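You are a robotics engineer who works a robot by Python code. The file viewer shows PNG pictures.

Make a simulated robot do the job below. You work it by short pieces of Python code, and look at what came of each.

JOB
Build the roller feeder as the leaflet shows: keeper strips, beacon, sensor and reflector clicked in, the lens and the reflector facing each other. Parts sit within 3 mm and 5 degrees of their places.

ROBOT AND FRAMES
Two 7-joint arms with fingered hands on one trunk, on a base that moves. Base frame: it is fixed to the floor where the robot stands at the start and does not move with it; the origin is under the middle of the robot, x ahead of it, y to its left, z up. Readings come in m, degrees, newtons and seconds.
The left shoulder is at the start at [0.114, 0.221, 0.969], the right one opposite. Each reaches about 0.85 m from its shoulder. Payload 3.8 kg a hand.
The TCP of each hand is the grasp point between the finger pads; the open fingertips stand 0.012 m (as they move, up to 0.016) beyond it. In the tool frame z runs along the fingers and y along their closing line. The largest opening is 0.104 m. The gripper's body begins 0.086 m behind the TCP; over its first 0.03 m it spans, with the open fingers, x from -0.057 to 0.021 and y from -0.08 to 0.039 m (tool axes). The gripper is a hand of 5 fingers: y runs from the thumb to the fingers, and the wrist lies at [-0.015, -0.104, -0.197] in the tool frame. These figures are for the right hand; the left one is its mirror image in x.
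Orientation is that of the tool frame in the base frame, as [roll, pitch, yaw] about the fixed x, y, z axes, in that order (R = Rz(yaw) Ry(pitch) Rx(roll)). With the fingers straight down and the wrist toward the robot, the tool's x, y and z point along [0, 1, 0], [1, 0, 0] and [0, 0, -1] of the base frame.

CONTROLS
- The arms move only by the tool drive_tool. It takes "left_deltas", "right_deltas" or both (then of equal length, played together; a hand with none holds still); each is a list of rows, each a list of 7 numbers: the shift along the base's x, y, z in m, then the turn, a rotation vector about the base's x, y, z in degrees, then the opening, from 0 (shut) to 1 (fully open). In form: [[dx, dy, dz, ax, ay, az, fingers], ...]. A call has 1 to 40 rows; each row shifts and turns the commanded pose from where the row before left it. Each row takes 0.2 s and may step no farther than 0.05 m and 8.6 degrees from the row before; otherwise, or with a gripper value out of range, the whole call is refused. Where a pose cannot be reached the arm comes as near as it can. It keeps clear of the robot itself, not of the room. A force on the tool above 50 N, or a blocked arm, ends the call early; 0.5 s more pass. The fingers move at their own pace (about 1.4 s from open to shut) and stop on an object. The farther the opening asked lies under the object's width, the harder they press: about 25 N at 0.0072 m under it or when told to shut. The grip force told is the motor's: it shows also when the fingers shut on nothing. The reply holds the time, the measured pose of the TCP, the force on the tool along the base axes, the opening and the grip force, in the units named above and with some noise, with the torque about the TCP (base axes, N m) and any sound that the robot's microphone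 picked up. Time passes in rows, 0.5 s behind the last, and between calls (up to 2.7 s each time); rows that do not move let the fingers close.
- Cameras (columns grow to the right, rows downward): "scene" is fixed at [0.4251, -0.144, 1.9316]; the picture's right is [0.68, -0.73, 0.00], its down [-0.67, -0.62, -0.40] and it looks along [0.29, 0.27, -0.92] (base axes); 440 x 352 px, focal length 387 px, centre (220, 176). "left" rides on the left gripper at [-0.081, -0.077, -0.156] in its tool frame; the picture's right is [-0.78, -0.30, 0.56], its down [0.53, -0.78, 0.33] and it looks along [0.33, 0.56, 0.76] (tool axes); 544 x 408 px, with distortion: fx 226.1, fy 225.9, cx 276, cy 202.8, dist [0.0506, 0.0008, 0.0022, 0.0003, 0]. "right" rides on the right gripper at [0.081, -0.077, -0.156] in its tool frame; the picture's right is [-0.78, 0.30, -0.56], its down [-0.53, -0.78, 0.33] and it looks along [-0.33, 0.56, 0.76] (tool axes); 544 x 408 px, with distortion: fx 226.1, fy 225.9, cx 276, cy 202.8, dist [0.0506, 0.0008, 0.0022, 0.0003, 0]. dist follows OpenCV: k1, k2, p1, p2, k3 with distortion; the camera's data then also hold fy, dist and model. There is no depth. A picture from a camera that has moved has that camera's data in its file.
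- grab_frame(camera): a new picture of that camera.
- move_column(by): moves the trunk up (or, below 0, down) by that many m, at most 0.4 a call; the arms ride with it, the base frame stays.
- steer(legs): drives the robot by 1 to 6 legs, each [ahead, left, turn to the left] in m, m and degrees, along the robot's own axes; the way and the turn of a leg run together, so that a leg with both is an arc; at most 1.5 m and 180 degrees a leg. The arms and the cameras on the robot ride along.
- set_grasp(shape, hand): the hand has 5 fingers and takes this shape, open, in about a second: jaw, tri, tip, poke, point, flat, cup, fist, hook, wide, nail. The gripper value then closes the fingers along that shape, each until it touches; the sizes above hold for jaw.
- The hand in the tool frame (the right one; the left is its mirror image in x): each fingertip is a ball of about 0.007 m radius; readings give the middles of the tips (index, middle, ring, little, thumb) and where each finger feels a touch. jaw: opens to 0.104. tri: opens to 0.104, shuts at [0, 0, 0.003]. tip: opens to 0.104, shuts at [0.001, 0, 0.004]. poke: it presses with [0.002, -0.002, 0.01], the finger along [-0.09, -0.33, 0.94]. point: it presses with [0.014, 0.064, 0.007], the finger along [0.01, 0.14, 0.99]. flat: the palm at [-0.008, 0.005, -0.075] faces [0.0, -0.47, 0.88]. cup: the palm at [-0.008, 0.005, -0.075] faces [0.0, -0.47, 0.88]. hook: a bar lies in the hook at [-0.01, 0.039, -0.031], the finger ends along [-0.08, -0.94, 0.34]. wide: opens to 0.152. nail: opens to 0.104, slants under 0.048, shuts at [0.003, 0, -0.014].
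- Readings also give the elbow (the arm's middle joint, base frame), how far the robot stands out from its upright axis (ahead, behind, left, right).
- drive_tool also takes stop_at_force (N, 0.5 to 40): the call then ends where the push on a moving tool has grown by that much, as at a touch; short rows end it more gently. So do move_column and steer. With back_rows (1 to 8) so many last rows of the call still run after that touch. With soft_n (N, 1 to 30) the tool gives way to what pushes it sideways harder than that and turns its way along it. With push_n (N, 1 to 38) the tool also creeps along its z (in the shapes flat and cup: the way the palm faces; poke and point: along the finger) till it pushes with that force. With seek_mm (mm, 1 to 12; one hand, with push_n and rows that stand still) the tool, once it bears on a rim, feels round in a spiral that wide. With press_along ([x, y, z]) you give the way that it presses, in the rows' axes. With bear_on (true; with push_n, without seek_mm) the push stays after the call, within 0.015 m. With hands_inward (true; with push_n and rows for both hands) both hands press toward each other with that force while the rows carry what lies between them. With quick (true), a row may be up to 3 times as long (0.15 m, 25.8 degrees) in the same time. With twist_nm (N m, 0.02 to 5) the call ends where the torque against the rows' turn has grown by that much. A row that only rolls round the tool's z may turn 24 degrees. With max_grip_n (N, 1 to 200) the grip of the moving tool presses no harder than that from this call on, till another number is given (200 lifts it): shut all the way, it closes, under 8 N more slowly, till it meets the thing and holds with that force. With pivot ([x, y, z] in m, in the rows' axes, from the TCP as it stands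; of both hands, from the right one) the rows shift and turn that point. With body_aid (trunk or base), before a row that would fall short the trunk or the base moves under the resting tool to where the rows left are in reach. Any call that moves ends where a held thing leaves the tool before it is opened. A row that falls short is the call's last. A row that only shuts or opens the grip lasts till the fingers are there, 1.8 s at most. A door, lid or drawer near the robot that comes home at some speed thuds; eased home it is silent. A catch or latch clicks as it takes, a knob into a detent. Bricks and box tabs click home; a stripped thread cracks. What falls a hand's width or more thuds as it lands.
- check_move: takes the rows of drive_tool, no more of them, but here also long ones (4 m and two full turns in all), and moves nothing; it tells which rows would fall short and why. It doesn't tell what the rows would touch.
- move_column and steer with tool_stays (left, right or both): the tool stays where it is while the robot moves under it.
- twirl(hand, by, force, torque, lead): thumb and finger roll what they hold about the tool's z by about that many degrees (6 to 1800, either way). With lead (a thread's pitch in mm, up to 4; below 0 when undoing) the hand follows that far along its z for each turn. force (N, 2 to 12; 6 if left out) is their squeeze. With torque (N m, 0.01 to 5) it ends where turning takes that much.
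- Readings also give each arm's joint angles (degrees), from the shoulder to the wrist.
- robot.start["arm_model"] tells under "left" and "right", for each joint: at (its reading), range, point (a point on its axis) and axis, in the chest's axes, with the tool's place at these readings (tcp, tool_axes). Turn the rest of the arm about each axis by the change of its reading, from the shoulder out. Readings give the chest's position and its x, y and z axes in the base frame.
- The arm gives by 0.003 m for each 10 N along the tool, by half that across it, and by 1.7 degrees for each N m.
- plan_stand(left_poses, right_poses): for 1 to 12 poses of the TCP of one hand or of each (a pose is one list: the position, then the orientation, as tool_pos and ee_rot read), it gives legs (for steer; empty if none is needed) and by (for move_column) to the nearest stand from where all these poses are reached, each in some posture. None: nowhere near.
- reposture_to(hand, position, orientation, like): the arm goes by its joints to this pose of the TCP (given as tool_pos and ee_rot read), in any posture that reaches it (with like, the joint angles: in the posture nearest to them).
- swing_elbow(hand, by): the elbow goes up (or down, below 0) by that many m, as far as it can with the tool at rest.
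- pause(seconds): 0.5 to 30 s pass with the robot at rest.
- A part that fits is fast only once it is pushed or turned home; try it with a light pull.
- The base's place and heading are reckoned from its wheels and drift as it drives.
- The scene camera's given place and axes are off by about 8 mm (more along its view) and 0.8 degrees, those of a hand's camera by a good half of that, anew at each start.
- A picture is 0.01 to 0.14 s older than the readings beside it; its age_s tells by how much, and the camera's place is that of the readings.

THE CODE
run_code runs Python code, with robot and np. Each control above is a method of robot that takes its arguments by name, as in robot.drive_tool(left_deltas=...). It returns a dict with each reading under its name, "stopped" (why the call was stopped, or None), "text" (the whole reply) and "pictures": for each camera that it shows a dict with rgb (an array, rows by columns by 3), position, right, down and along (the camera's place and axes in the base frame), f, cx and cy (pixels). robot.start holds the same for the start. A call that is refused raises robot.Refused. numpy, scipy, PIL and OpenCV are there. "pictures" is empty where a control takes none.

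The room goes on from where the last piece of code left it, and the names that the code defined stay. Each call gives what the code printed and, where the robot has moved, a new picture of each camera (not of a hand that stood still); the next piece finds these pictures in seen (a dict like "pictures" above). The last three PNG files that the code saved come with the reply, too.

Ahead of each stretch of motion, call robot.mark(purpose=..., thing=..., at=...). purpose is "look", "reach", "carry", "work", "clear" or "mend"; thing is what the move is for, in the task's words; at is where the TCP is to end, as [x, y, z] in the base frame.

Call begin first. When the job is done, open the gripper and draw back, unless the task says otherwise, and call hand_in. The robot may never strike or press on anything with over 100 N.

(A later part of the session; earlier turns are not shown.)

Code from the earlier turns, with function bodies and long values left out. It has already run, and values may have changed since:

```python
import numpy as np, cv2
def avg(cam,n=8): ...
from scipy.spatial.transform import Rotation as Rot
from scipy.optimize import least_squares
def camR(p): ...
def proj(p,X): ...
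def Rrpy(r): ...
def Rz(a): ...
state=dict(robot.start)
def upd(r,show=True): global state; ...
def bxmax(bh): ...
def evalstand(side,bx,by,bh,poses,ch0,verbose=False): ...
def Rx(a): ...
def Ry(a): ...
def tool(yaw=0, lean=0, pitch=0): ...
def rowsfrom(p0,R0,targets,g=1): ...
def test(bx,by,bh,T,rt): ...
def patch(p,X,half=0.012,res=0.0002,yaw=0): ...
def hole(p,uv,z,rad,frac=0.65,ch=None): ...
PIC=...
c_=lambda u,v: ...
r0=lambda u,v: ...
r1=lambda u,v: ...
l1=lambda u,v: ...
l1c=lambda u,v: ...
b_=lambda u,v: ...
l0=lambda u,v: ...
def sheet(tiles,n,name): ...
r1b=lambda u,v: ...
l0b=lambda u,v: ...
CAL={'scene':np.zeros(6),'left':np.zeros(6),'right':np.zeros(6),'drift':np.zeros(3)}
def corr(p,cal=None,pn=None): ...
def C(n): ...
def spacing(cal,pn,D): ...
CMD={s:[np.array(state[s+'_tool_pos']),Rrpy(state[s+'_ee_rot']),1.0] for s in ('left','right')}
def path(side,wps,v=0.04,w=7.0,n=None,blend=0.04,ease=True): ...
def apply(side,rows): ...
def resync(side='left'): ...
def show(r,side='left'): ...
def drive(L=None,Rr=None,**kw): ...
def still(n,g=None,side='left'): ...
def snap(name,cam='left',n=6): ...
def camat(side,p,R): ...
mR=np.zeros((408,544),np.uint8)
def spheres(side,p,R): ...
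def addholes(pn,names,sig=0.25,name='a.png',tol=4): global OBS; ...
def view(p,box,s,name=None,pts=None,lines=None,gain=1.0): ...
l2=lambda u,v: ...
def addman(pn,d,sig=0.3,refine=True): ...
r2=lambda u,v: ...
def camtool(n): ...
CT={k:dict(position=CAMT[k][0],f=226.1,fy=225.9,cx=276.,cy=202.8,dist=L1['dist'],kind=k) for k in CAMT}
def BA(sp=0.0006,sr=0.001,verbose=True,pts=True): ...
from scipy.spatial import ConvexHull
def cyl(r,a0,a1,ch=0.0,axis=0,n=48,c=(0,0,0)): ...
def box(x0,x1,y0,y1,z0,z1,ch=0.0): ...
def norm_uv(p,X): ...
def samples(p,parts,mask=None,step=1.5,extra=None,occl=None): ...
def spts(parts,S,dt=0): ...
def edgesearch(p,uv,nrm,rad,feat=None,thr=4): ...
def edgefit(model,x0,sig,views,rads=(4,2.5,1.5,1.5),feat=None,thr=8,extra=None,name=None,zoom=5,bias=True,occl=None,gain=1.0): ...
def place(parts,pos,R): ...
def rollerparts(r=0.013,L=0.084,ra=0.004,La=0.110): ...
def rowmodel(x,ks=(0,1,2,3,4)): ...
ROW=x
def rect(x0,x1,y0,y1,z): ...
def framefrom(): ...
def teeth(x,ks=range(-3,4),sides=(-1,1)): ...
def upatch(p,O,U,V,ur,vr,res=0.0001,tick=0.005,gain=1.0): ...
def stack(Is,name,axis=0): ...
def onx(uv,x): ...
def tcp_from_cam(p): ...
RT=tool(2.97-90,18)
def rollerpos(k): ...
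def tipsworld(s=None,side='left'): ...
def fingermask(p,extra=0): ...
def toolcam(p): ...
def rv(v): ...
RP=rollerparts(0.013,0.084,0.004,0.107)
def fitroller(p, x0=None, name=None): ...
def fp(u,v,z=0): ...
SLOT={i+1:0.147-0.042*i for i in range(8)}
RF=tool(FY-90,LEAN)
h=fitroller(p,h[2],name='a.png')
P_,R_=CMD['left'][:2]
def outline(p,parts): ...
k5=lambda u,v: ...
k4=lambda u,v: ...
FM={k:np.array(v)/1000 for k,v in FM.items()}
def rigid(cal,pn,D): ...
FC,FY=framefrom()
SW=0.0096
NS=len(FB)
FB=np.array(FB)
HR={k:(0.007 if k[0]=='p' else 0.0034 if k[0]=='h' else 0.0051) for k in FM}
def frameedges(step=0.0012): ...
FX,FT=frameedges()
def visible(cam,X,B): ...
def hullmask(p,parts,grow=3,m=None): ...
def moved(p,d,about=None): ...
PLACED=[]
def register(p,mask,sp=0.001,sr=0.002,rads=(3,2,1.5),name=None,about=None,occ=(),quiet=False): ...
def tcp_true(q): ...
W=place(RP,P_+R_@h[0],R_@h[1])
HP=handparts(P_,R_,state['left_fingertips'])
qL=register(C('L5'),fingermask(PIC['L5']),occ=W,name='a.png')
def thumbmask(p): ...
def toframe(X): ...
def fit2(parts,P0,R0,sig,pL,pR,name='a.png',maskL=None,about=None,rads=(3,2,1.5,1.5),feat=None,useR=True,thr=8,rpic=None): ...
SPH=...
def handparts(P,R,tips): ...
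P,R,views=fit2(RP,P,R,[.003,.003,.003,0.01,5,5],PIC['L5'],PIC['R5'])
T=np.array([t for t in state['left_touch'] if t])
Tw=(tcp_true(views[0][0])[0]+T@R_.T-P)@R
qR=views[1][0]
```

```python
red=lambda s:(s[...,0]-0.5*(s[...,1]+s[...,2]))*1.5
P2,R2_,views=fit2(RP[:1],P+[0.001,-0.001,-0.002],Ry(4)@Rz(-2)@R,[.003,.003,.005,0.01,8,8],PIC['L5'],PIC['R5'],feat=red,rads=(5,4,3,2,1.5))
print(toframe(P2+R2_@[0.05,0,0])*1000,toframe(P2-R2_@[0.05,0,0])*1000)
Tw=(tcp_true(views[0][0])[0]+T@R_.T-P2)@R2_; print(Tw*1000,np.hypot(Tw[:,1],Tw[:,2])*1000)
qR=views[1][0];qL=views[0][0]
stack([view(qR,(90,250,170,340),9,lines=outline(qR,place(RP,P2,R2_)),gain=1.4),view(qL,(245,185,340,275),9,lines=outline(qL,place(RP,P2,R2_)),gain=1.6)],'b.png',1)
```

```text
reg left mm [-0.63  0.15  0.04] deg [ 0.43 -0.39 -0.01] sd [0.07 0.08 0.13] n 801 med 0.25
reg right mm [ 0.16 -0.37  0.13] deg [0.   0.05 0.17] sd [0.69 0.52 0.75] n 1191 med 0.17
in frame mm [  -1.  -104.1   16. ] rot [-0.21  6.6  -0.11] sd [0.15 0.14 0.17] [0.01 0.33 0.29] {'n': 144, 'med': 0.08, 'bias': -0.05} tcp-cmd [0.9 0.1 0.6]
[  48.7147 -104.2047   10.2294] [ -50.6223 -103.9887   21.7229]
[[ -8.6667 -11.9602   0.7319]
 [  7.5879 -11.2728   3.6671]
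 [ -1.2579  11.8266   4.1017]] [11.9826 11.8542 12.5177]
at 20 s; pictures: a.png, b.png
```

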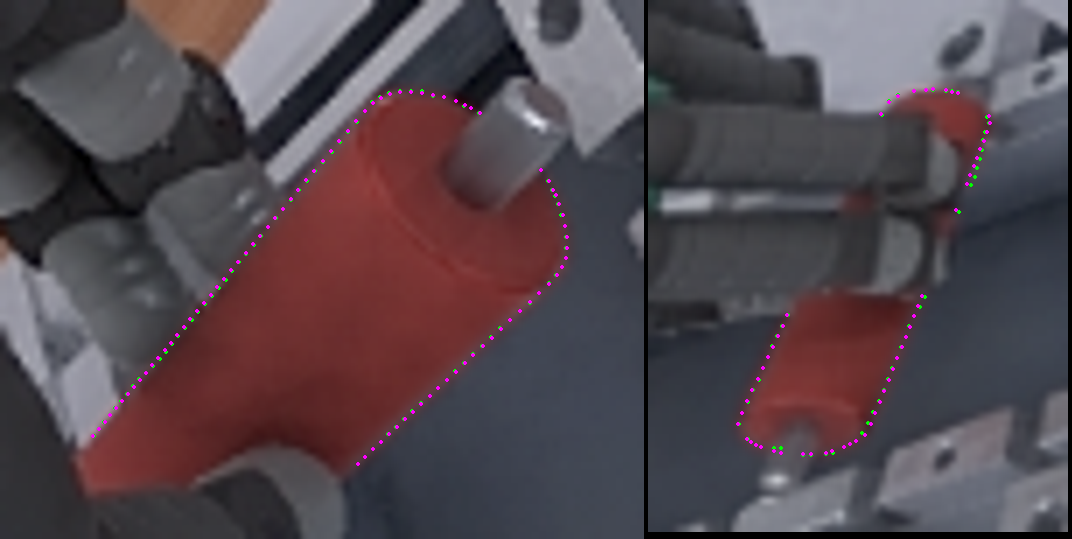

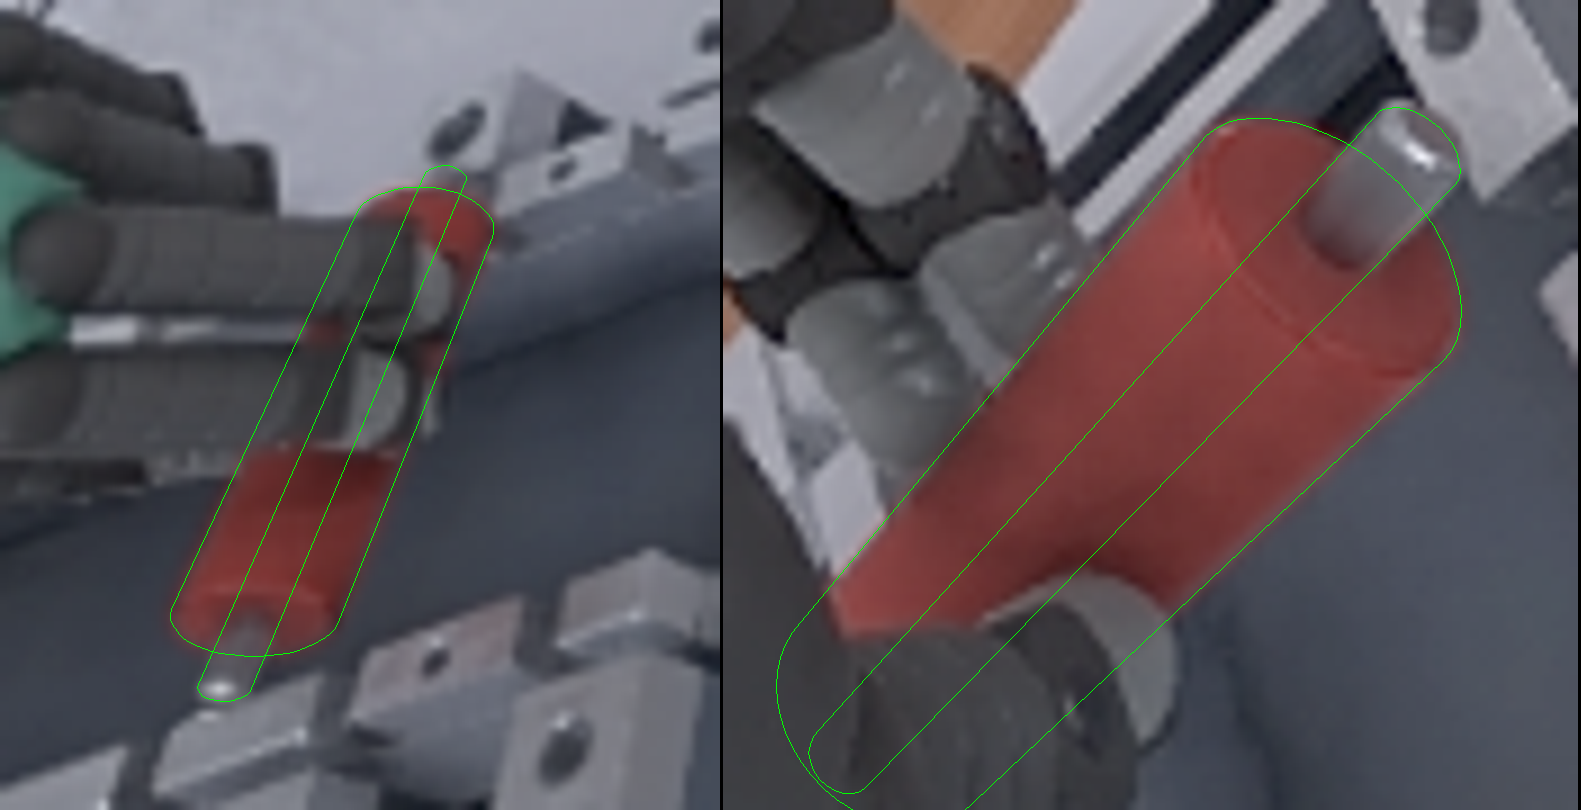

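```python
def correction(P,R,Pt,Rt):
    # hand pose that brings the held part from (P,R) to (Pt,Rt)
    dR=Rt@R.T; return Pt+dR@(CMD['left'][0]-P),dR@CMD['left'][1]
def alignx(R,Rt):
    a=R[:,0];b=Rt[:,0]; c=np.cross(a,b); return cv2.Rodrigues(c/np.linalg.norm(c)*np.arcsin(np.linalg.norm(c)))[0]@R
Rt=alignx(R2_,Rz(FY))
a,Ra=correction(P2,R2_,fp(0,SLOT[7],0.008),Rt); b,_=correction(P2,R2_,fp(0,SLOT[7],-0.0105),Rt)
rows=path('left',[(a,Ra),(b,Ra)],v=0.005,w=3,blend=0.002); print(len(rows))
r=drive(rows,stop_at_force=4)
p=snap('L6'); snap('R6','right',10)
P3,R3,views=fit2(RP[:1],fp(0,SLOT[7],-0.009),Rz(FY),[.002,.002,.005,0.01,5,2],PIC['L6'],PIC['R6'],feat=red,rads=(3,2,1.5))
```

```text
8
t 21.9 stop None pos [0.6647, -0.3036, 0.9277] [179.8, -24.5, -5.4] err mm [0.3 0.1 0.1] [-0.2  0.1  0. ] F [0.8, 0.6, -1.0] T [0.01, -0.03, -0.01] w 0.0192 gf 9.8 q [83.0, 30.0, -85.0, 98.0, 60.0, -50.0, -10.0] elb [0.561, 0.1355, 1.1192] base [0.1569, -0.0843, -20.0]
   {'left_touch': [[-0.0102, 0.0123, 0.0048], [0.0059, 0.0105, 0.0086], None, None, [-0.0008, -0.0123, 0.0042]], "left joints allow a turn about the tool's z of": [150.0, -140.0]}
reg left mm [-0.66 -0.58  0.31] deg [ 0.1  -0.68 -0.01] sd [0.08 0.07 0.1 ] n 640 med 0.23
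reg right mm [ 0.18 -0.35  0.2 ] deg [-0.    0.05  0.18] sd [0.69 0.52 0.76] n 1119 med 0.16
in frame mm [   0.1 -105.2  -10.1] rot [-0.07  0.68 -0.71] sd [0.52 0.15 0.2 ] [0.01 0.34 0.3 ] {'n': 95, 'med': 0.09, 'bias': -0.14} tcp-cmd [0.5 0.1 1.5]
at 22 s; pictures: scene, left, a.png
```

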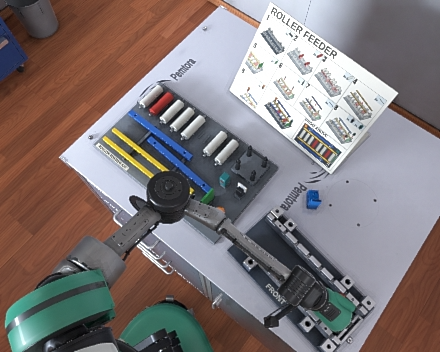

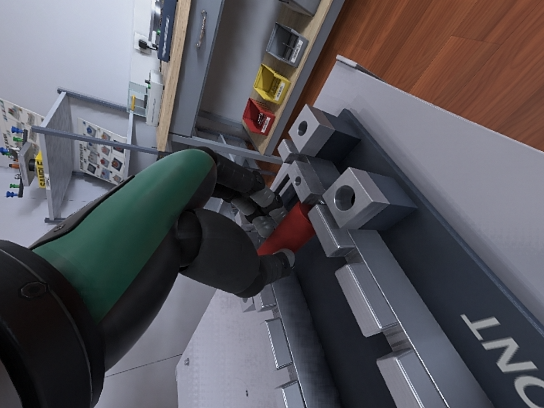

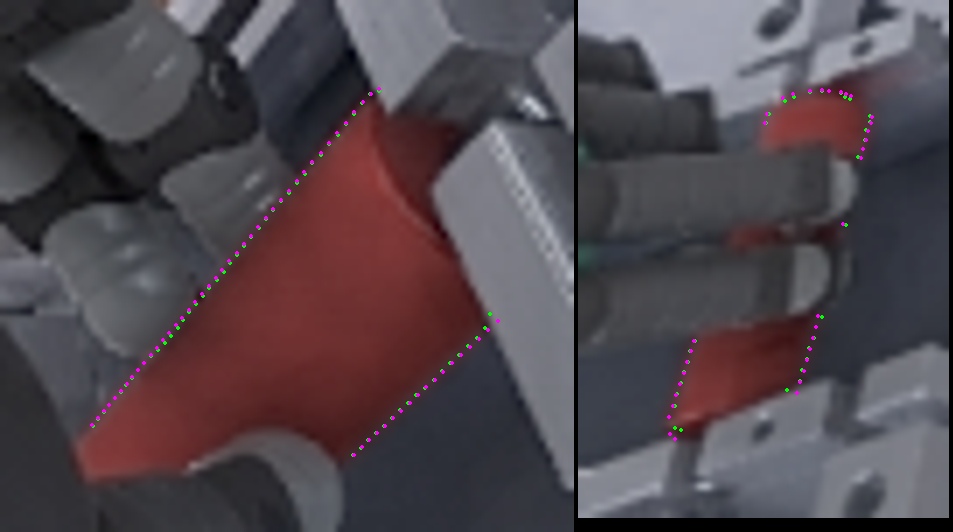

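```python
PLACED+=place(RP,fp(0,SLOT[7],-0.01),Rz(FY))
robot.mark(purpose='clear',thing='red roller',at=(CMD['left'][0]+[0,0,0.06]).tolist())
g=CMD['left'][0].copy()
r=drive(still(1,0.28))
robot.mark(purpose='reach',thing='red roller',at=[0.80,0.44,0.96])
rows=path('left',[(g+[0,0,0.07],None,0.3),([0.70,-0.10,1.03],RF,0.3),([0.785,0.26,1.02],RT,0.3)],v=0.04,blend=0.05); print(len(rows))
r=drive(rows)
r=upd(robot.steer(legs=[[-0.054,0.140,0]]),False); show(r); print(r['text'])
```

```text
t 23.4 stop None pos [0.6649, -0.3037, 0.9274] [179.8, -24.5, -5.4] err mm [ 0.5  0.  -0.2] [-0.2  0.1  0. ] F [0.0, -0.7, -0.5] T [0.02, 0.02, -0.02] w 0.0308 gf 0.1 q [83.0, 30.0, -85.0, 98.0, 60.0, -50.0, -10.0] elb [0.5625, 0.1357, 1.1176] base [0.1569, -0.0843, -20.0]
   {'left_mean force': [-0.02, -0.22, 0.13], 'right_mean force': [0.27, 0.04, -0.1], "left joints allow a turn about the tool's z of": [150.0, -140.0]}
18
t 27.5 stop None pos [0.7839, 0.261, 1.0195] [179.7, -18.1, 2.8] err mm [-1.1  1.  -0.5] [-0.3 -0.1 -0.3] F [1.2, 0.7, 0.9] T [0.01, 0.03, -0.01] w 0.0324 gf 0.1 q [79.0, 90.0, -66.0, 76.0, 124.0, -75.0, -90.0] elb [0.402, 0.3749, 1.1783] base [0.1569, -0.0843, -20.0]
   {"left joints allow a turn about the tool's z of": [100.0, -60.0]}
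t 29.5 stop None pos [0.7804, 0.4118, 1.0208] [179.8, -18.2, 2.8] err mm [ -4.6 151.8   0.8] [-0.2 -0.2 -0.2] F [0.2, -0.8, 0.7] T [-0.02, -0.01, 0.01] w 0.0324 gf 0.1 q [79.0, 90.0, -66.0, 77.0, 123.0, -75.0, -89.0] elb [0.4012, 0.5214, 1.1775] base [0.1563, 0.0674, -19.8]
clock: 29.5
left_tool_pos: [0.7804, 0.4118, 1.0208]
left_ee_rot: [179.8, -18.2, 2.8]
left_wrist_force: [0.2, -0.8, 0.7]
left_wrist_torque: [-0.02, -0.01, 0.01]
left_width: 0.0324
left_grasp_force: 0.1
left_shape: tri
left_fingertips: [[-0.0091, 0.0227, 0.0043], [0.0093, 0.0222, 0.0038], [0.0246, -0.0068, -0.0553], [0.0354, -0.0091, -0.0618], [0.0009, -0.0235, 0.0031]]
left_joint angles: [78.7, 89.5, -65.9, 76.7, 123.3, -74.6, -89.2]
left_elbow: [0.4012, 0.5214, 1.1775]
right_tool_pos: [0.5154, -0.4567, 1.1006]
right_ee_rot: [-180.0, -56.9, 56.0]
right_wrist_force: [-0.5, -1.2, -1.1]
right_wrist_torque: [0.02, 0.01, -0.03]
right_width: 0.1034
right_grasp_force: 0.0
right_shape: jaw
right_fingertips: [[0.0058, 0.0582, 0.0028], [-0.0115, 0.0588, 0.0046], [-0.0273, 0.0586, -0.0001], [-0.0427, 0.0563, -0.0191], [-0.0004, -0.0589, 0.0026]]
right_joint angles: [101.8, 95.5, -91.7, 100.8, -48.1, 40.5, -158.9]
right_elbow: [0.0235, -0.4341, 1.1732]
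trunk travel left (down, up): [-0.251, 0.205]
robot x, y, heading: [0.1563, 0.0674, -19.8]
stands out: [0.586, 0.347, 0.675, 0.574]
chest position: [0.1601, 0.0658, 1.1791]
chest axes: [[0.934, -0.3394, -0.1113], [0.3414, 0.9399, -0.0013], [0.105, -0.0368, 0.9938]]
at 29 s; pictures: scene, right, left
```

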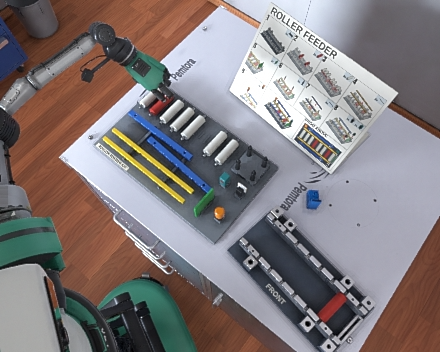

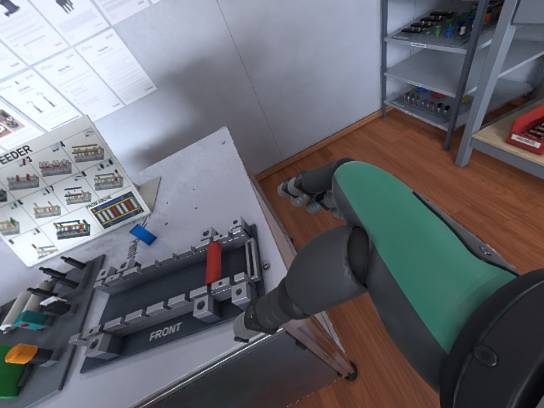

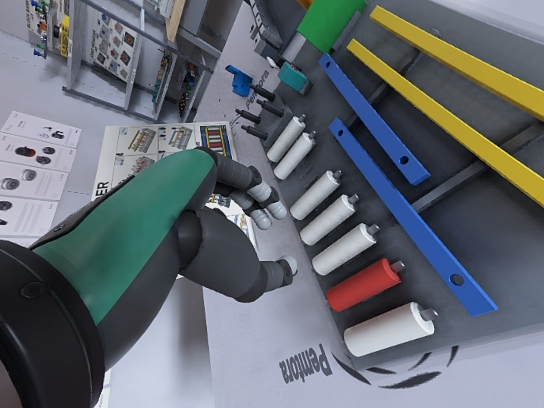

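```python
STAND=2; CAL['drift2']=np.zeros(3)
def corr(p,cal=None,pn=None):
    cal=cal or CAL; c=cal[p['kind']]; R=camR(p); pos=np.array(p['position'],float)
    pos=pos+R.T@c[:3]; R=cv2.Rodrigues(c[3:].copy())[0]@R
    if pn is not None:
        pos=pos+pn[:3]; R=R@cv2.Rodrigues(pn[3:].copy())[0]
    st=p.get('stand',1)
    if st!=1 and p['kind']!='scene':
        d=cal['drift' if st==0 else 'drift%d'%st]; W=cv2.Rodrigues(np.array([0,0,d[2]]))[0]; pos=W@pos+[d[0],d[1],0]; R=R@W.T
    q=dict(p); q.update(position=pos,right=R[0],down=R[1],along=R[2]); return q
def snap(name,cam='left',n=6):
    p=avg(cam,n); PIC[name]=dict(p,kind=cam,stand=STAND,state=state); return PIC[name]
def DRW():
    d=CAL['drift%d'%STAND]; return Rz(np.degrees(d[2])),np.array([d[0],d[1],0])
def wpose(r,side='left'):
    W,t=DRW(); return W@np.array(r[side+'_tool_pos'])+t,W@Rrpy(r[side+'_ee_rot'])
def resync(side='left'): CMD[side][:2]=wpose(state,side)
def show(r,side='left'):
    P,R=wpose(r,side); e=P-CMD[side][0]; a=Rot.from_matrix(R@CMD[side][1].T).as_rotvec(degrees=True)
    print('t',r['clock'],'stop',r['stopped'],'pos',P.round(4),'err mm',(e*1000).round(1),a.round(1),'F',r.get(side+'_mean force',r[side+'_wrist_force']),'T',r[side+'_wrist_torque'],'w',r[side+'_width'],'gf',r[side+'_grasp_force'],'q',np.round(r[side+'_joint angles']).astype(int).tolist(),'elb z',r[side+'_elbow'][2],'base',r['robot x, y, heading'])
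    ex={k:r[k] for k in r if k not in robot.start and 'joints allow' not in k and 'mean force' not in k}
    if ex: print('  ',ex)
def toreck(rows):
    W,_=DRW(); return [[float(v) for v in np.r_[W.T@r[:3],W.T@r[3:6],r[6]]] for r in np.array(rows,float)]
def drive(L=None,Rr=None,**kw):
    a={}
    if L is not None: a['left_deltas']=toreck(L)
    if Rr is not None: a['right_deltas']=toreck(Rr)
    r=upd(robot.drive_tool(**a,**kw),False)
    if L is not None: apply('left',L); show(r,'left')
    if Rr is not None: apply('right',Rr); show(r,'right')
    return r
snap('L7'); snap('R7','right',10); PIC['L7']['loose']=3; PIC['R7']['loose']=3
addholes('L7',['railA_R','railB_R','railA_L','railB_L'],name='a.png',tol=6)
addholes('R7',['pFR','ref','pFL','pBR'],name='b.png',sig=0.4)
BA(pts=['hFL','hBR','railB_R','railB_L','dA'])
FC,FY=framefrom(); print(FC,FY)
x,sd,info=edgefit(lambda x:rowmodel(np.r_[x,ROW[4:]],(0,1,3,4,5,6,7)),ROW[:4],[.003,.003,.003,1],[(C('L7'),fingermask(PIC['L7']))],name='c.png'); print(x,x-ROW[:4],info)
x,sd,info=edgefit(lambda x:rowmodel(np.r_[x,ROW[4:]],(0,1,3,4)),ROW[:4],[.003,.003,.003,1],[(C(n),fingermask(PIC[n])) for n in('L2','L3','L4')]); print(x,x-ROW[:4],info)
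```

```text
railA_R 8.3 [0.1 0.4] [0.2 0.8 0. ]
railB_R 8.3 [0.1 0.4] [0.1 0.7 0. ]
railA_L 8.6 [0.6 0.5] [-0.2  0.8  0. ]
railB_L 8.9 [1.  0.5] [-0.4  0.5  0. ]
pFR 14.6 [-0.4 -0.4] [0.9 0.7 0. ]
ref 10.8 [-0.5 -0.3] [0.8 0.7 0. ]
pFL 14.3 [-0.3 -0.5] [1.2 1.1 0. ]
pBR 14.4 [-0.5 -0.4] [1.6 1.1 0. ]
cost 27.0 n 243
scene [-0.0028  0.0009  0.0036  0.0109 -0.0086 -0.0019] +- [0.003  0.0035 0.0014 0.0032 0.0027 0.0016]
left [0.0007 0.0056 0.0037 0.0013 0.0003 0.001 ] +- [0.0008 0.0007 0.0012 0.0015 0.0016 0.0015]
right [ 0.002   0.0008  0.003   0.0055 -0.0044 -0.0023] +- [0.001  0.0013 0.0013 0.0019 0.0016 0.0016]
drift [-0.0012 -0.0005  0.0071] +- [0.001  0.0014 0.0015]
drift2 [-0.0002 -0.0002 -0.0007] +- [0.0015 0.0019 0.0023]
S rms 0.06 [] [0.]
R0 rms 0.16 [] [-0.3 -0.3  0.1  0.8 -0.4  0.1]
L1 rms 0.23 [('post_FR', [-1.0, -0.0])] [-0.9  0.5 -1.5  2.  -0.3 -0.5]
R1 rms 0.08 [] [-0.9 -0.8 -0.3  0.8 -1.3  0.4]
L0 rms 0.18 [] [ 0.3  0.3  0.9 -0.2  1.1 -0.4]
S0 rms 0.18 [] [0.]
L2 rms 0.24 [] [ 0.3  0.4 -0.1 -0.2  0.2 -0. ]
R2 rms 0.19 [] [ 0.6 -0.   0.2 -0.6  0.7  0.5]
L5 rms 0.11 [] [-0.4  0.3 -0.3 -0.3 -0.   0.2]
L3 rms 0.21 [] [ 0.2 -0.3 -0.1 -0.2 -0.1 -0.3]
L4 rms 0.13 [] [-0.4 -0.3 -0.3 -0.3 -0.2  0.3]
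L7 rms 0.02 [] [ 0.1  0.   0.1 -0.1 -0.   0.6]
R7 rms 0.07 [] [-0.1 -0.1 -0.1  0.3 -0.5 -0.7]
dA [ 0.9959 -0.1367  0.8728] [1.3 1.1 1.2]
hBR [ 0.7144 -0.3291  0.9303] [1.  0.9 1. ]
hFL [ 0.6391 -0.0686  0.9303] [0.9 0.9 1. ]
railB_L [0.7181 0.4721 0.9012] [1.2 1.2 1.1]
railB_R [0.73   0.2721 0.9012] [0.9 0.9 1.1]
[ 0.6768 -0.1988  0.9303] -5.5265611521452
[0.8142 0.2729 0.8945 3.1289] [0.0001 0.001  0.0005 0.1632] {'n': 770, 'med': 0.13, 'bias': -0.01}
[0.8142 0.2721 0.894  3.085 ] [0.0001 0.0002 0.     0.1193] {'n': 1583, 'med': 0.16, 'bias': -0.01}
at 29 s; pictures: a.png, b.png, c.png
```

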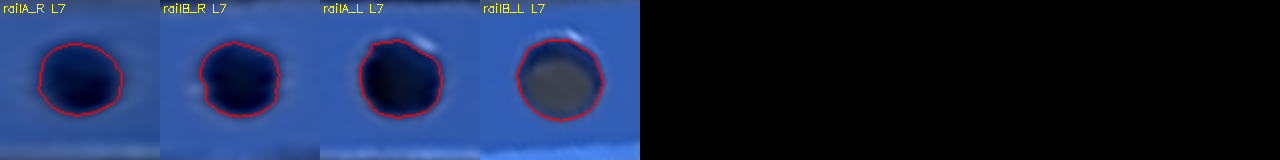

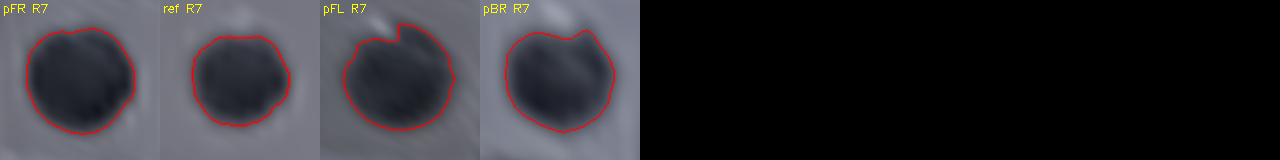

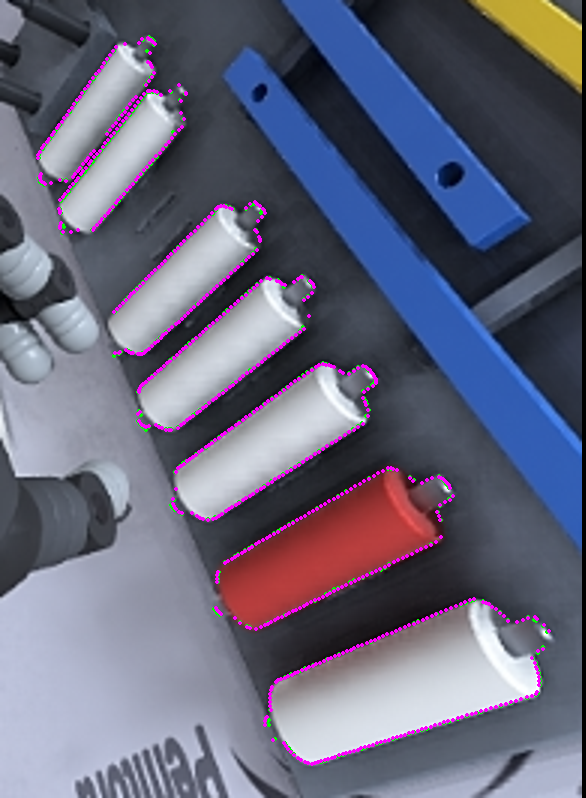

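```python
ROW[:4]=[0.8142,0.2723,0.8941,3.1]; resync('left'); resync('right')
LEAN=16; RT=tool(3.1-90,LEAN); RF=tool(FY-90,LEAN); GOFF=np.array([-0.001,0,0.0052])
ONTRAY=[0,1,3,4,5,6,7]
def cmdcam(p):
    # left camera placed by the commanded pose (free of reading noise)
    c=corr(CT['left']); q=dict(p); P,R=CMD['left'][:2]; M=camR(c)@R.T; q.update(position=P+R@c['position'],right=M[0],down=M[1],along=M[2]); return q
def lookroller(k,name):
    p=snap(name); ks=[j for j in ONTRAY if abs(j-k)<=1]
    x,sd,info=edgefit(lambda x:rowmodel(np.r_[x,ROW[4:]],ks),ROW[:4],[.003,.003,.003,0.3],[(cmdcam(p),fingermask(p))],name='a.png')
    c=x[:3]+Rz(x[3])@[0,(k-2)*0.044,0]; print('roller seen - expected mm',((c-rollerpos(k))*1000).round(1),round(x[3],2),info); return c
k=6; g=rollerpos(k)+GOFF
robot.mark(purpose='reach',thing='red roller',at=g.tolist())
r=drive(path('left',[(g+[0,0,0.06],RT,0.26),(g+[0,0,0.022],RT,0.26)],v=0.025))
c=lookroller(k,'L8')
```

```text
t 31.9 stop None pos [0.8048 0.4458 0.9212] err mm [ 1.1 -2.2 -0.1] [-0.1 -0.2  0.1] F [0.4, 0.2, 0.6] T [-0.03, 0.01, -0.01] w 0.0245 gf 0.1 q [70, 81, -69, 59, 129, -72, -104] elb z 1.1533 base [0.1563, 0.067, -19.8]
roller seen - expected mm [-0.9  2.3  0.3] 2.84 {'n': 352, 'med': 0.09, 'bias': -0.02}
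at 32 s; pictures: scene, left, a.png
```

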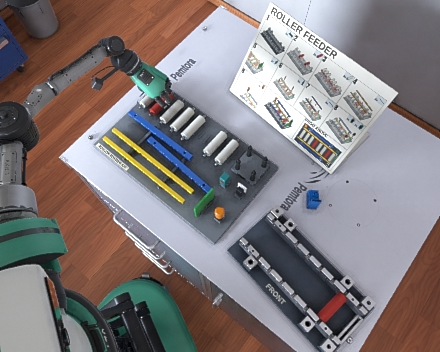

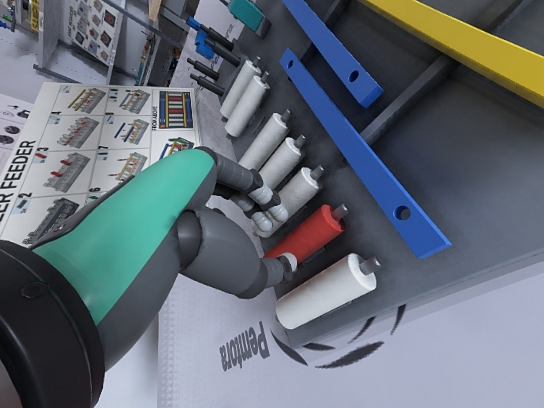

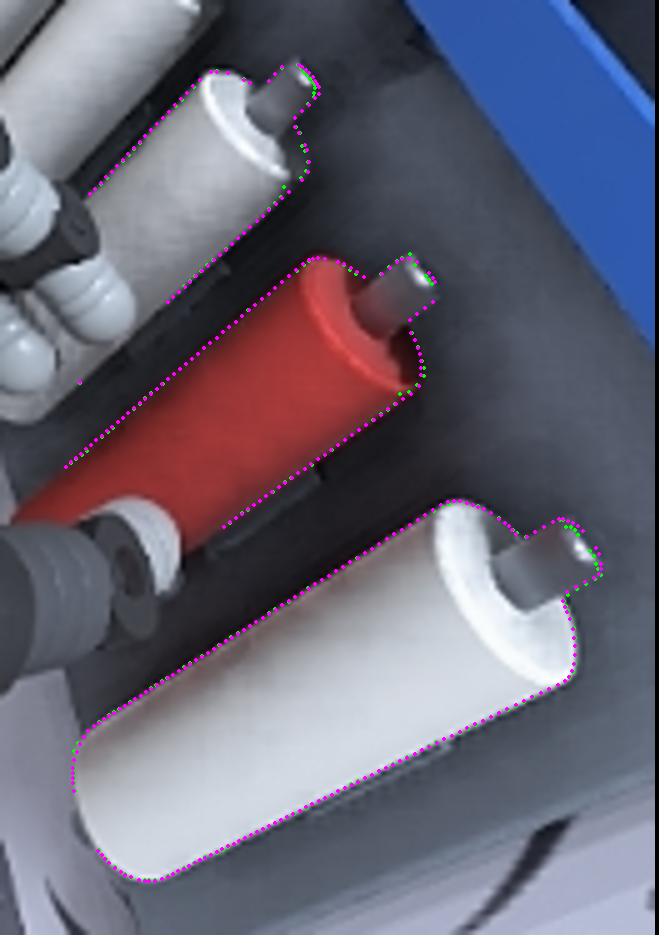

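```python
CMD['left'][0]=CMD['left'][0]+[0.001,-0.00225,-0.0002]
def grab(k,thing):
    g=rollerpos(k)+GOFF
    r=drive(path('left',[(g,RT,0.26)],v=0.005),stop_at_force=6)
    if r['stopped']: return False
    r=drive(still(1,0.15),max_grip_n=9)
    return sum(t is not None for t in r.get('left_touch',[]))>=2
def carry(k,slot,thing):
    g=CMD['left'][0].copy(); tgt=fp(0,SLOT[slot],0.02)+GOFF
    robot.mark(purpose='carry',thing=thing,at=(fp(0,SLOT[slot],-0.01)+GOFF).tolist())
    rows=path('left',[(g+[0,0,0.07],RT),([0.775,min(0.17,g[1]-0.03),1.015],RT),(tgt+[0.008,0.025,0.05],RF),(tgt,RF)],v=0.04,blend=0.045)
    ONTRAY.remove(k); return drive(rows)
def measure(n,feat=None,pitch=5,parts=None):
    pL=snap('L%d'%n); pR=snap('R%d'%n,'right',10); P0=CMD['left'][0]-GOFF-[0,0,0.0015]
    return fit2(parts or RP[:1],P0,Rz(FY)@Ry(pitch),[.002,.001,.003,0.01,6,1.0],pL,pR,feat=feat,rads=(4,3,2,1.5))
if grab(6,'red roller'):
    r=carry(6,4,'red roller'); P,R,views=measure(9,red)
```

```text
t 33.8 stop None pos [0.8038 0.4475 0.9015] err mm [ 0.1 -0.5  2.2] [-0.2 -0.1  0.2] F [-0.5, 1.2, 3.7] T [-0.14, -0.05, 0.03] w 0.0247 gf 0.0 q [67, 80, -69, 58, 130, -70, -106] elb z 1.1458 base [0.1563, 0.0671, -19.8]
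   {'left_touch': [None, [0.007, 0.0388, 0.0003], None, None, None]}
t 34.9 stop None pos [0.8032 0.448  0.9004] err mm [-0.5 -0.   1.1] [ 0.  -0.   0.3] F [0.2, 0.58, 3.27] T [-0.08, -0.03, 0.06] w 0.0194 gf 9.2 q [67, 80, -69, 58, 130, -70, -106] elb z 1.1458 base [0.1563, 0.067, -19.8]
   {'left_touch': [[-0.0089, 0.0122, 0.0051], [0.0086, 0.0121, 0.0059], None, None, [0.0005, -0.0125, 0.004]]}
t 39.6 stop None pos [ 0.6785 -0.1786  0.9539] err mm [ 0.7 -0.7 -1.6] [ 0.2 -0.   0. ] F [0.3, -0.8, -0.3] T [0.01, 0.0, -0.01] w 0.0186 gf 8.3 q [86, 23, -80, 84, 76, -55, -20] elb z 1.1312 base [0.1563, 0.067, -19.8]
   {'left_touch': [[-0.0096, 0.0116, 0.0048], [0.0081, 0.0109, 0.0059], None, None, [-0.0011, -0.0122, 0.0041]]}
reg left mm [-0.26 -0.5  -0.33] deg [-0.04 -0.   -0.11] sd [0.05 0.05 0.08] n 1185 med 0.26
reg right mm [ 0.07 -0.23  0.44] deg [-0.09 -0.02  0.04] sd [0.58 0.49 0.79] n 1408 med 0.23
in frame mm [ 0.4 20.6 16.7] rot [ 0.03  5.28 -1.27] sd [0.18 0.17 0.24] [0.01 0.48 0.36] {'n': 126, 'med': 0.11, 'bias': -0.11} tcp-cmd [ 0.2 -0.4 -0.3]
at 40 s; pictures: scene, left, a.png
```

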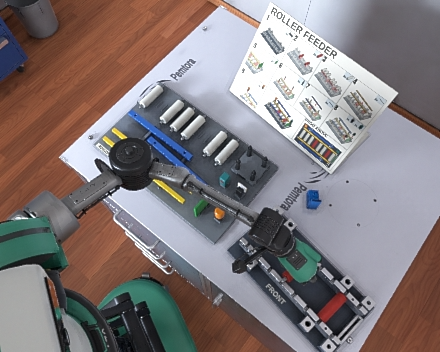

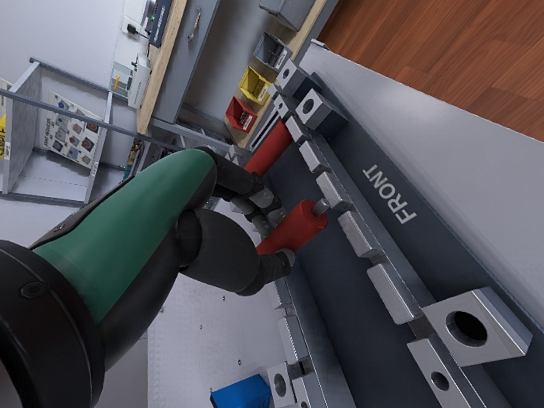

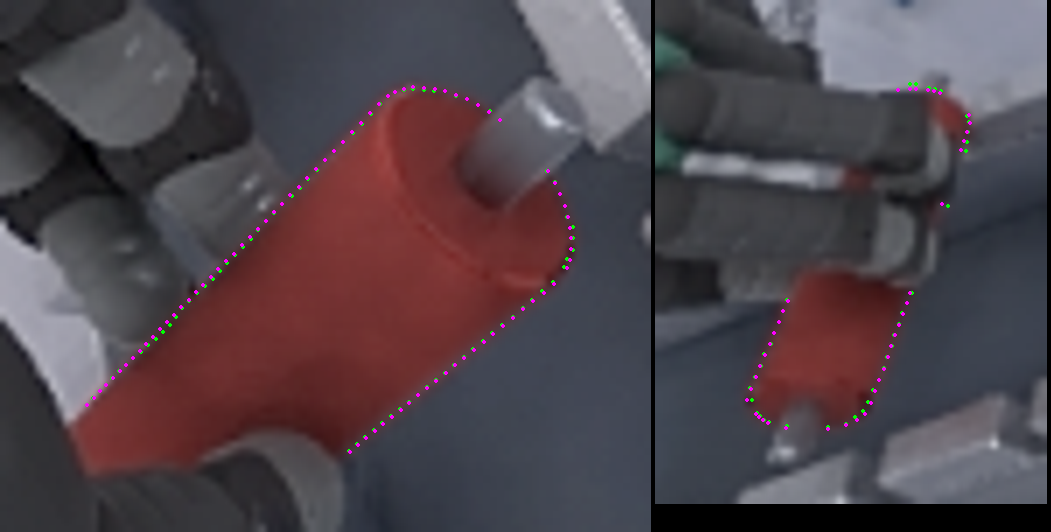

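```python
def lower(P,R,slot,dv=0.0):
    Rt=alignx(R,Rz(FY))
    a,Ra=correction(P,R,fp(0,SLOT[slot]+dv,0.008),Rt); b,_=correction(P,R,fp(0,SLOT[slot]+dv,-0.0102),Rt)
    return drive(path('left',[(a,Ra),(b,Ra)],v=0.005,w=3,blend=0.002),stop_at_force=4)
def seated(n,slot,feat=None):
    return fit2(RP[:1],fp(0,SLOT[slot],-0.009),Rz(FY),[.002,.001,.005,0.01,3,1],snap('L%d'%n),snap('R%d'%n,'right',10),feat=feat,rads=(3,2,1.5))
r=lower(P,R,4); _=seated(10,4,red)
```

```text
t 41.5 stop None pos [ 0.6771 -0.1781  0.9291] err mm [ 0.4 -0.7  0.7] [ 0.2 -0.  -0. ] F [0.3, 0.6, -0.4] T [-0.03, -0.02, -0.04] w 0.0204 gf 9.8 q [84, 24, -83, 88, 66, -51, -14] elb z 1.1161 base [0.1563, 0.067, -19.8]
   {'left_touch': [[-0.009, 0.0118, 0.005], [0.0086, 0.0112, 0.0059], None, None, [-0.001, -0.0118, 0.0043]]}
reg left mm [ 0.72 -0.77  0.47] deg [ 0.04  0.02 -0.08] sd [0.06 0.04 0.08] n 1017 med 0.24
reg right mm [-0.06 -0.24  0.37] deg [-0.09 -0.02  0.05] sd [0.58 0.49 0.77] n 1342 med 0.23
in frame mm [  1.4  20.8 -10.3] rot [-0.11  1.16  0.22] sd [0.5  0.23 0.31] [0.01 0.59 0.45] {'n': 95, 'med': 0.11, 'bias': -0.04} tcp-cmd [ 1.  -0.6 -0.1]
at 42 s; pictures: scene, left, a.png
```

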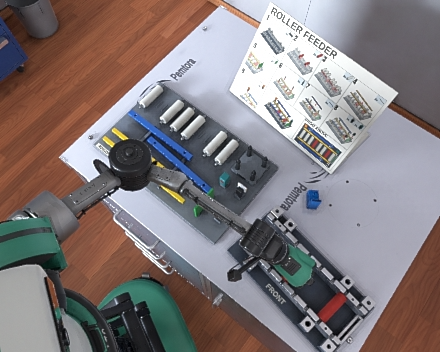

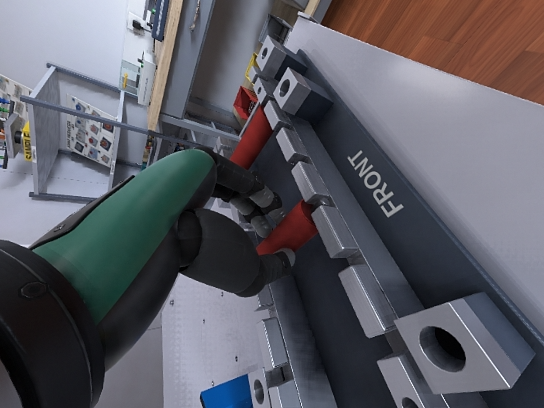

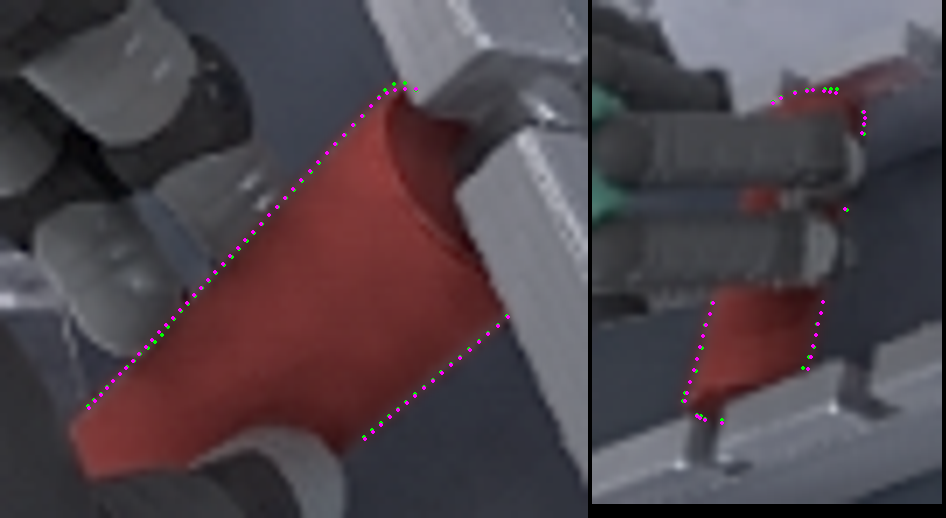

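```python
def release(slot,thing,op=0.27):
    global PLACED
    PLACED+=place(RP,fp(0,SLOT[slot],-0.01),Rz(FY))
    robot.mark(purpose='clear',thing=thing,at=(CMD['left'][0]+[0,0,0.06]).tolist())
    return drive(still(1,op))
def goroller(k,thing,h=0.022):
    g0=CMD['left'][0].copy(); g=rollerpos(k)+GOFF
    robot.mark(purpose='reach',thing=thing,at=g.tolist())
    rows=path('left',[(g0+[0,0,0.075],None,0.27),([0.76,min(0.13,g[1]-0.04),1.01],RT,0.27),(g+[0,0,0.085],RT,0.27),(g+[0,0,h],RT,0.27)],v=0.042,blend=0.045)
    return drive(rows)
r=release(4,'red roller'); r=goroller(7,'white roller'); c=lookroller(7,'L11')
```

```text
t 43.0 stop None pos [ 0.6771 -0.1783  0.9293] err mm [ 0.4 -0.9  0.9] [ 0.2 -0.  -0. ] F [-0.09, 0.01, -0.25] T [-0.01, -0.03, -0.01] w 0.0289 gf 0.1 q [84, 24, -83, 88, 66, -51, -14] elb z 1.1161 base [0.1563, 0.067, -19.8]
t 47.7 stop None pos [0.8011 0.4927 0.9202] err mm [-0.2  0.8 -1.1] [ 0.  0. -0.] F [0.6, -0.2, -0.3] T [0.01, 0.0, 0.02] w 0.029 gf 0.1 q [70, 79, -68, 47, 129, -78, -111] elb z 1.1509 base [0.1563, 0.067, -19.8]
roller seen - expected mm [ 0.1 -1.  -0.2] 2.93 {'n': 112, 'med': 0.06, 'bias': 0.11}
at 48 s; pictures: scene, left, a.png
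```

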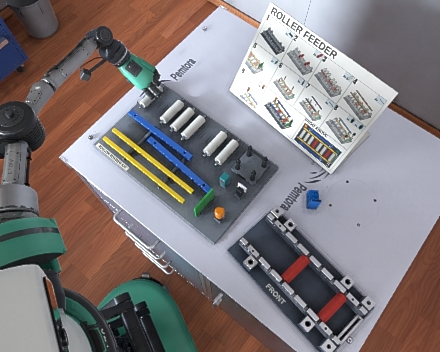

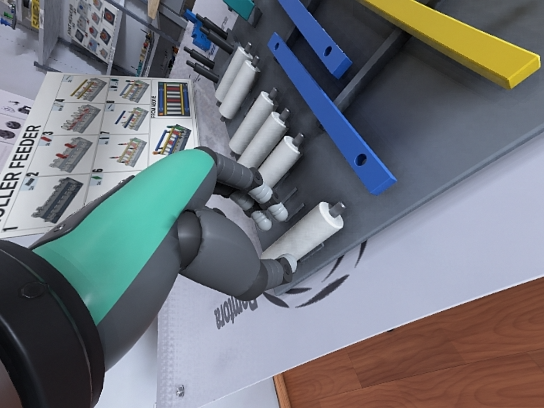

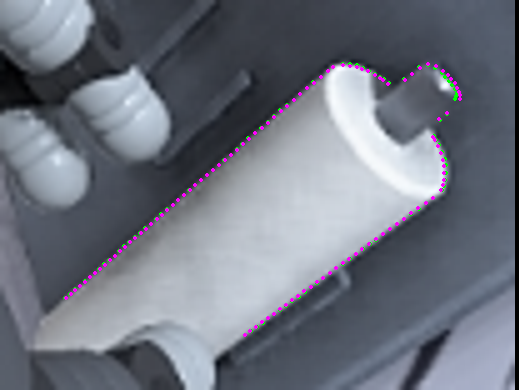

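```python
GOFF=np.array([-0.001,0,0.0038])
def grab(c,op=0.27):
    r=drive(path('left',[(c+GOFF,RT,op)],v=0.006),stop_at_force=6)
    if r['stopped']: return False
    r=drive(still(1,0.15),max_grip_n=9)
    return sum(t is not None for t in r.get('left_touch',[]))>=2
if grab(c):
    r=carry(7,1,'white roller'); P,R,views=measure(12,None,pitch=3,parts=RP)
```

```text
t 49.3 stop None pos [0.8016 0.4914 0.8978] err mm [0.3 0.5 0.1] [ 0. -0. -0.] F [0.2, -0.6, 0.4] T [-0.03, 0.0, 0.01] w 0.029 gf 0.2 q [67, 77, -68, 46, 131, -76, -113] elb z 1.1463 base [0.1563, 0.067, -19.8]
t 50.4 stop None pos [0.8014 0.4913 0.8979] err mm [0.1 0.4 0.2] [ 0. -0. -0.] F [0.13, 0.27, 0.38] T [0.0, -0.02, -0.01] w 0.0224 gf 9.2 q [67, 77, -68, 46, 131, -76, -113] elb z 1.1463 base [0.1563, 0.0671, -19.8]
   {'left_touch': [[-0.0075, 0.0138, 0.0033], [0.0083, 0.0124, 0.0052], None, None, [0.0003, -0.0133, 0.0041]]}
t 54.7 stop None pos [ 0.6896 -0.0546  0.9562] err mm [-0.4 -2.1  2.1] [-0.2  0.2  0.3] F [0.1, 0.8, -1.3] T [0.02, 0.0, -0.01] w 0.0224 gf 9.2 q [83, 46, -78, 101, 82, -54, -27] elb z 1.1295 base [0.1563, 0.067, -19.8]
   {'left_touch': [[-0.009, 0.0123, 0.004], [0.0081, 0.0114, 0.0051], None, None, [0.0005, -0.0128, 0.0041]]}
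reg left mm [-0.1   0.2  -0.63] deg [ 0.07 -0.01 -0.13] sd [0.1  0.17 0.25] n 1354 med 0.21
reg right mm [0.42 0.   0.88] deg [-0.13  0.05  0.04] sd [0.59 0.47 0.92] n 1684 med 0.22
in frame mm [  1.  146.2  20.1] rot [ 0.19  1.1  -0.34] sd [0.14 0.12 0.15] [0.01 0.26 0.22] {'n': 158, 'med': 0.12, 'bias': 0.02} tcp-cmd [ 0.7 -1.4  0.7]
at 55 s; pictures: scene, left, a.png
```

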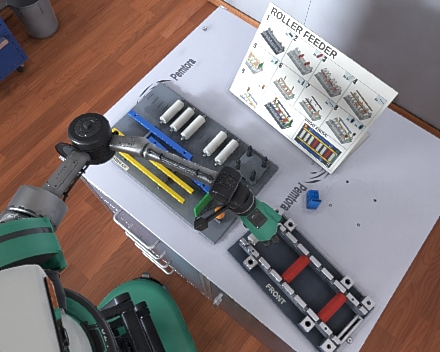

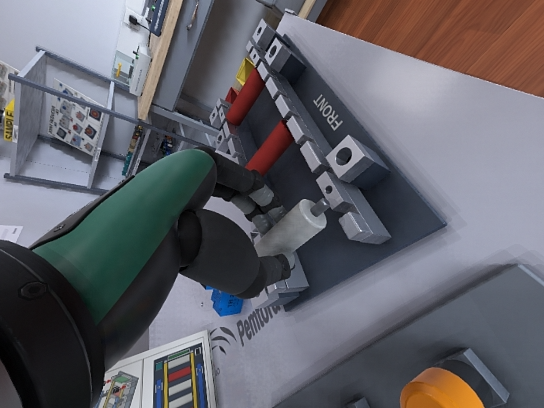

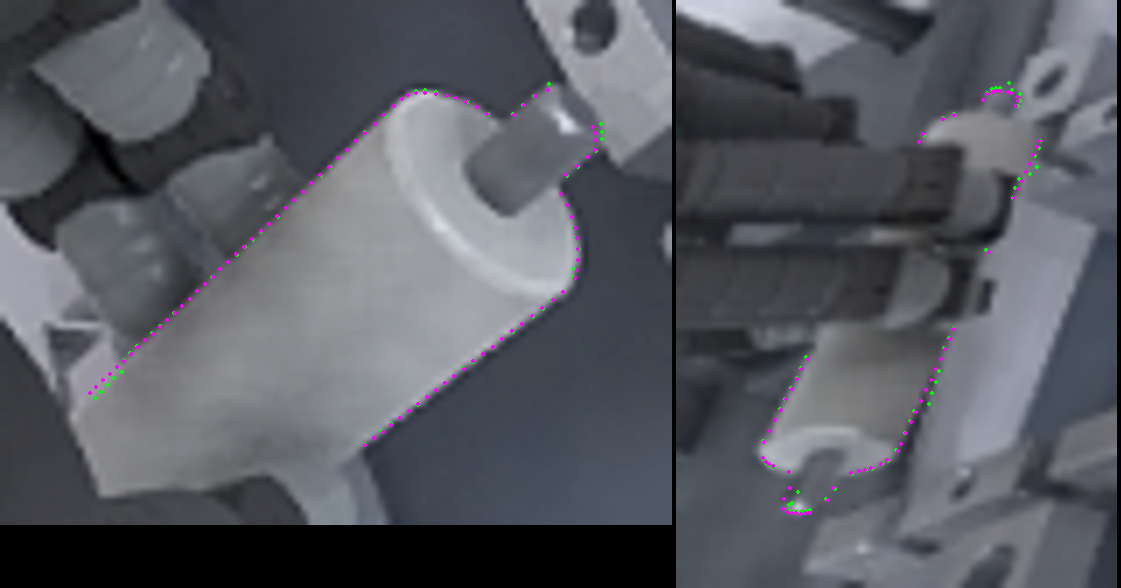

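```python
print(robot.grab_frame(camera='left')['pictures']['left']['position'],PIC['L12']['position'])
P,R,views=measure(12,None,pitch=1,parts=RP)
r=lower(P,R,1,dv=-0.0002); _=seated(13,1)
```

```text
[0.5778 0.0342 1.0833] [0.5778 0.0342 1.0833]
reg left mm [-0.1   0.2  -0.63] deg [ 0.07 -0.02 -0.13] sd [0.1  0.17 0.25] n 1353 med 0.21
reg right mm [ 0.45 -0.01  0.84] deg [-0.13  0.05  0.04] sd [0.6  0.47 0.91] n 1682 med 0.22
in frame mm [  1.  146.2  20.1] rot [-0.01  1.09 -0.33] sd [0.14 0.12 0.15] [0.01 0.26 0.22] {'n': 158, 'med': 0.13, 'bias': 0.01} tcp-cmd [ 0.7 -1.4  0.7]
t 56.9 stop None pos [ 0.6904 -0.0526  0.9236] err mm [ 1.4 -0.8 -0.1] [-0.  -0.2 -0.1] F [0.8, 0.0, -0.6] T [0.02, 0.02, -0.02] w 0.021 gf 9.2 q [80, 46, -79, 102, 78, -51, -26] elb z 1.1165 base [0.1563, 0.067, -19.8]
   {'left_touch': [[-0.0097, 0.0126, 0.004], [0.008, 0.0112, 0.0043], None, None, [-0.001, -0.0129, 0.004]]}
reg left mm [-0.27 -0.41 -1.11] deg [ 0.   -0.   -0.12] sd [0.1  0.2  0.18] n 1182 med 0.22
reg right mm [0.39 0.01 0.85] deg [-0.12  0.06  0.03] sd [0.59 0.46 0.93] n 1618 med 0.21
in frame mm [ -0.  147.4 -11.3] rot [-0.    0.01  0.1 ] sd [0.26 0.19 0.27] [0.01 0.42 0.33] {'n': 120, 'med': 0.13, 'bias': -0.01} tcp-cmd [ 0.6 -0.8  0.1]
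at 57 s; pictures: scene, left, a.png
```

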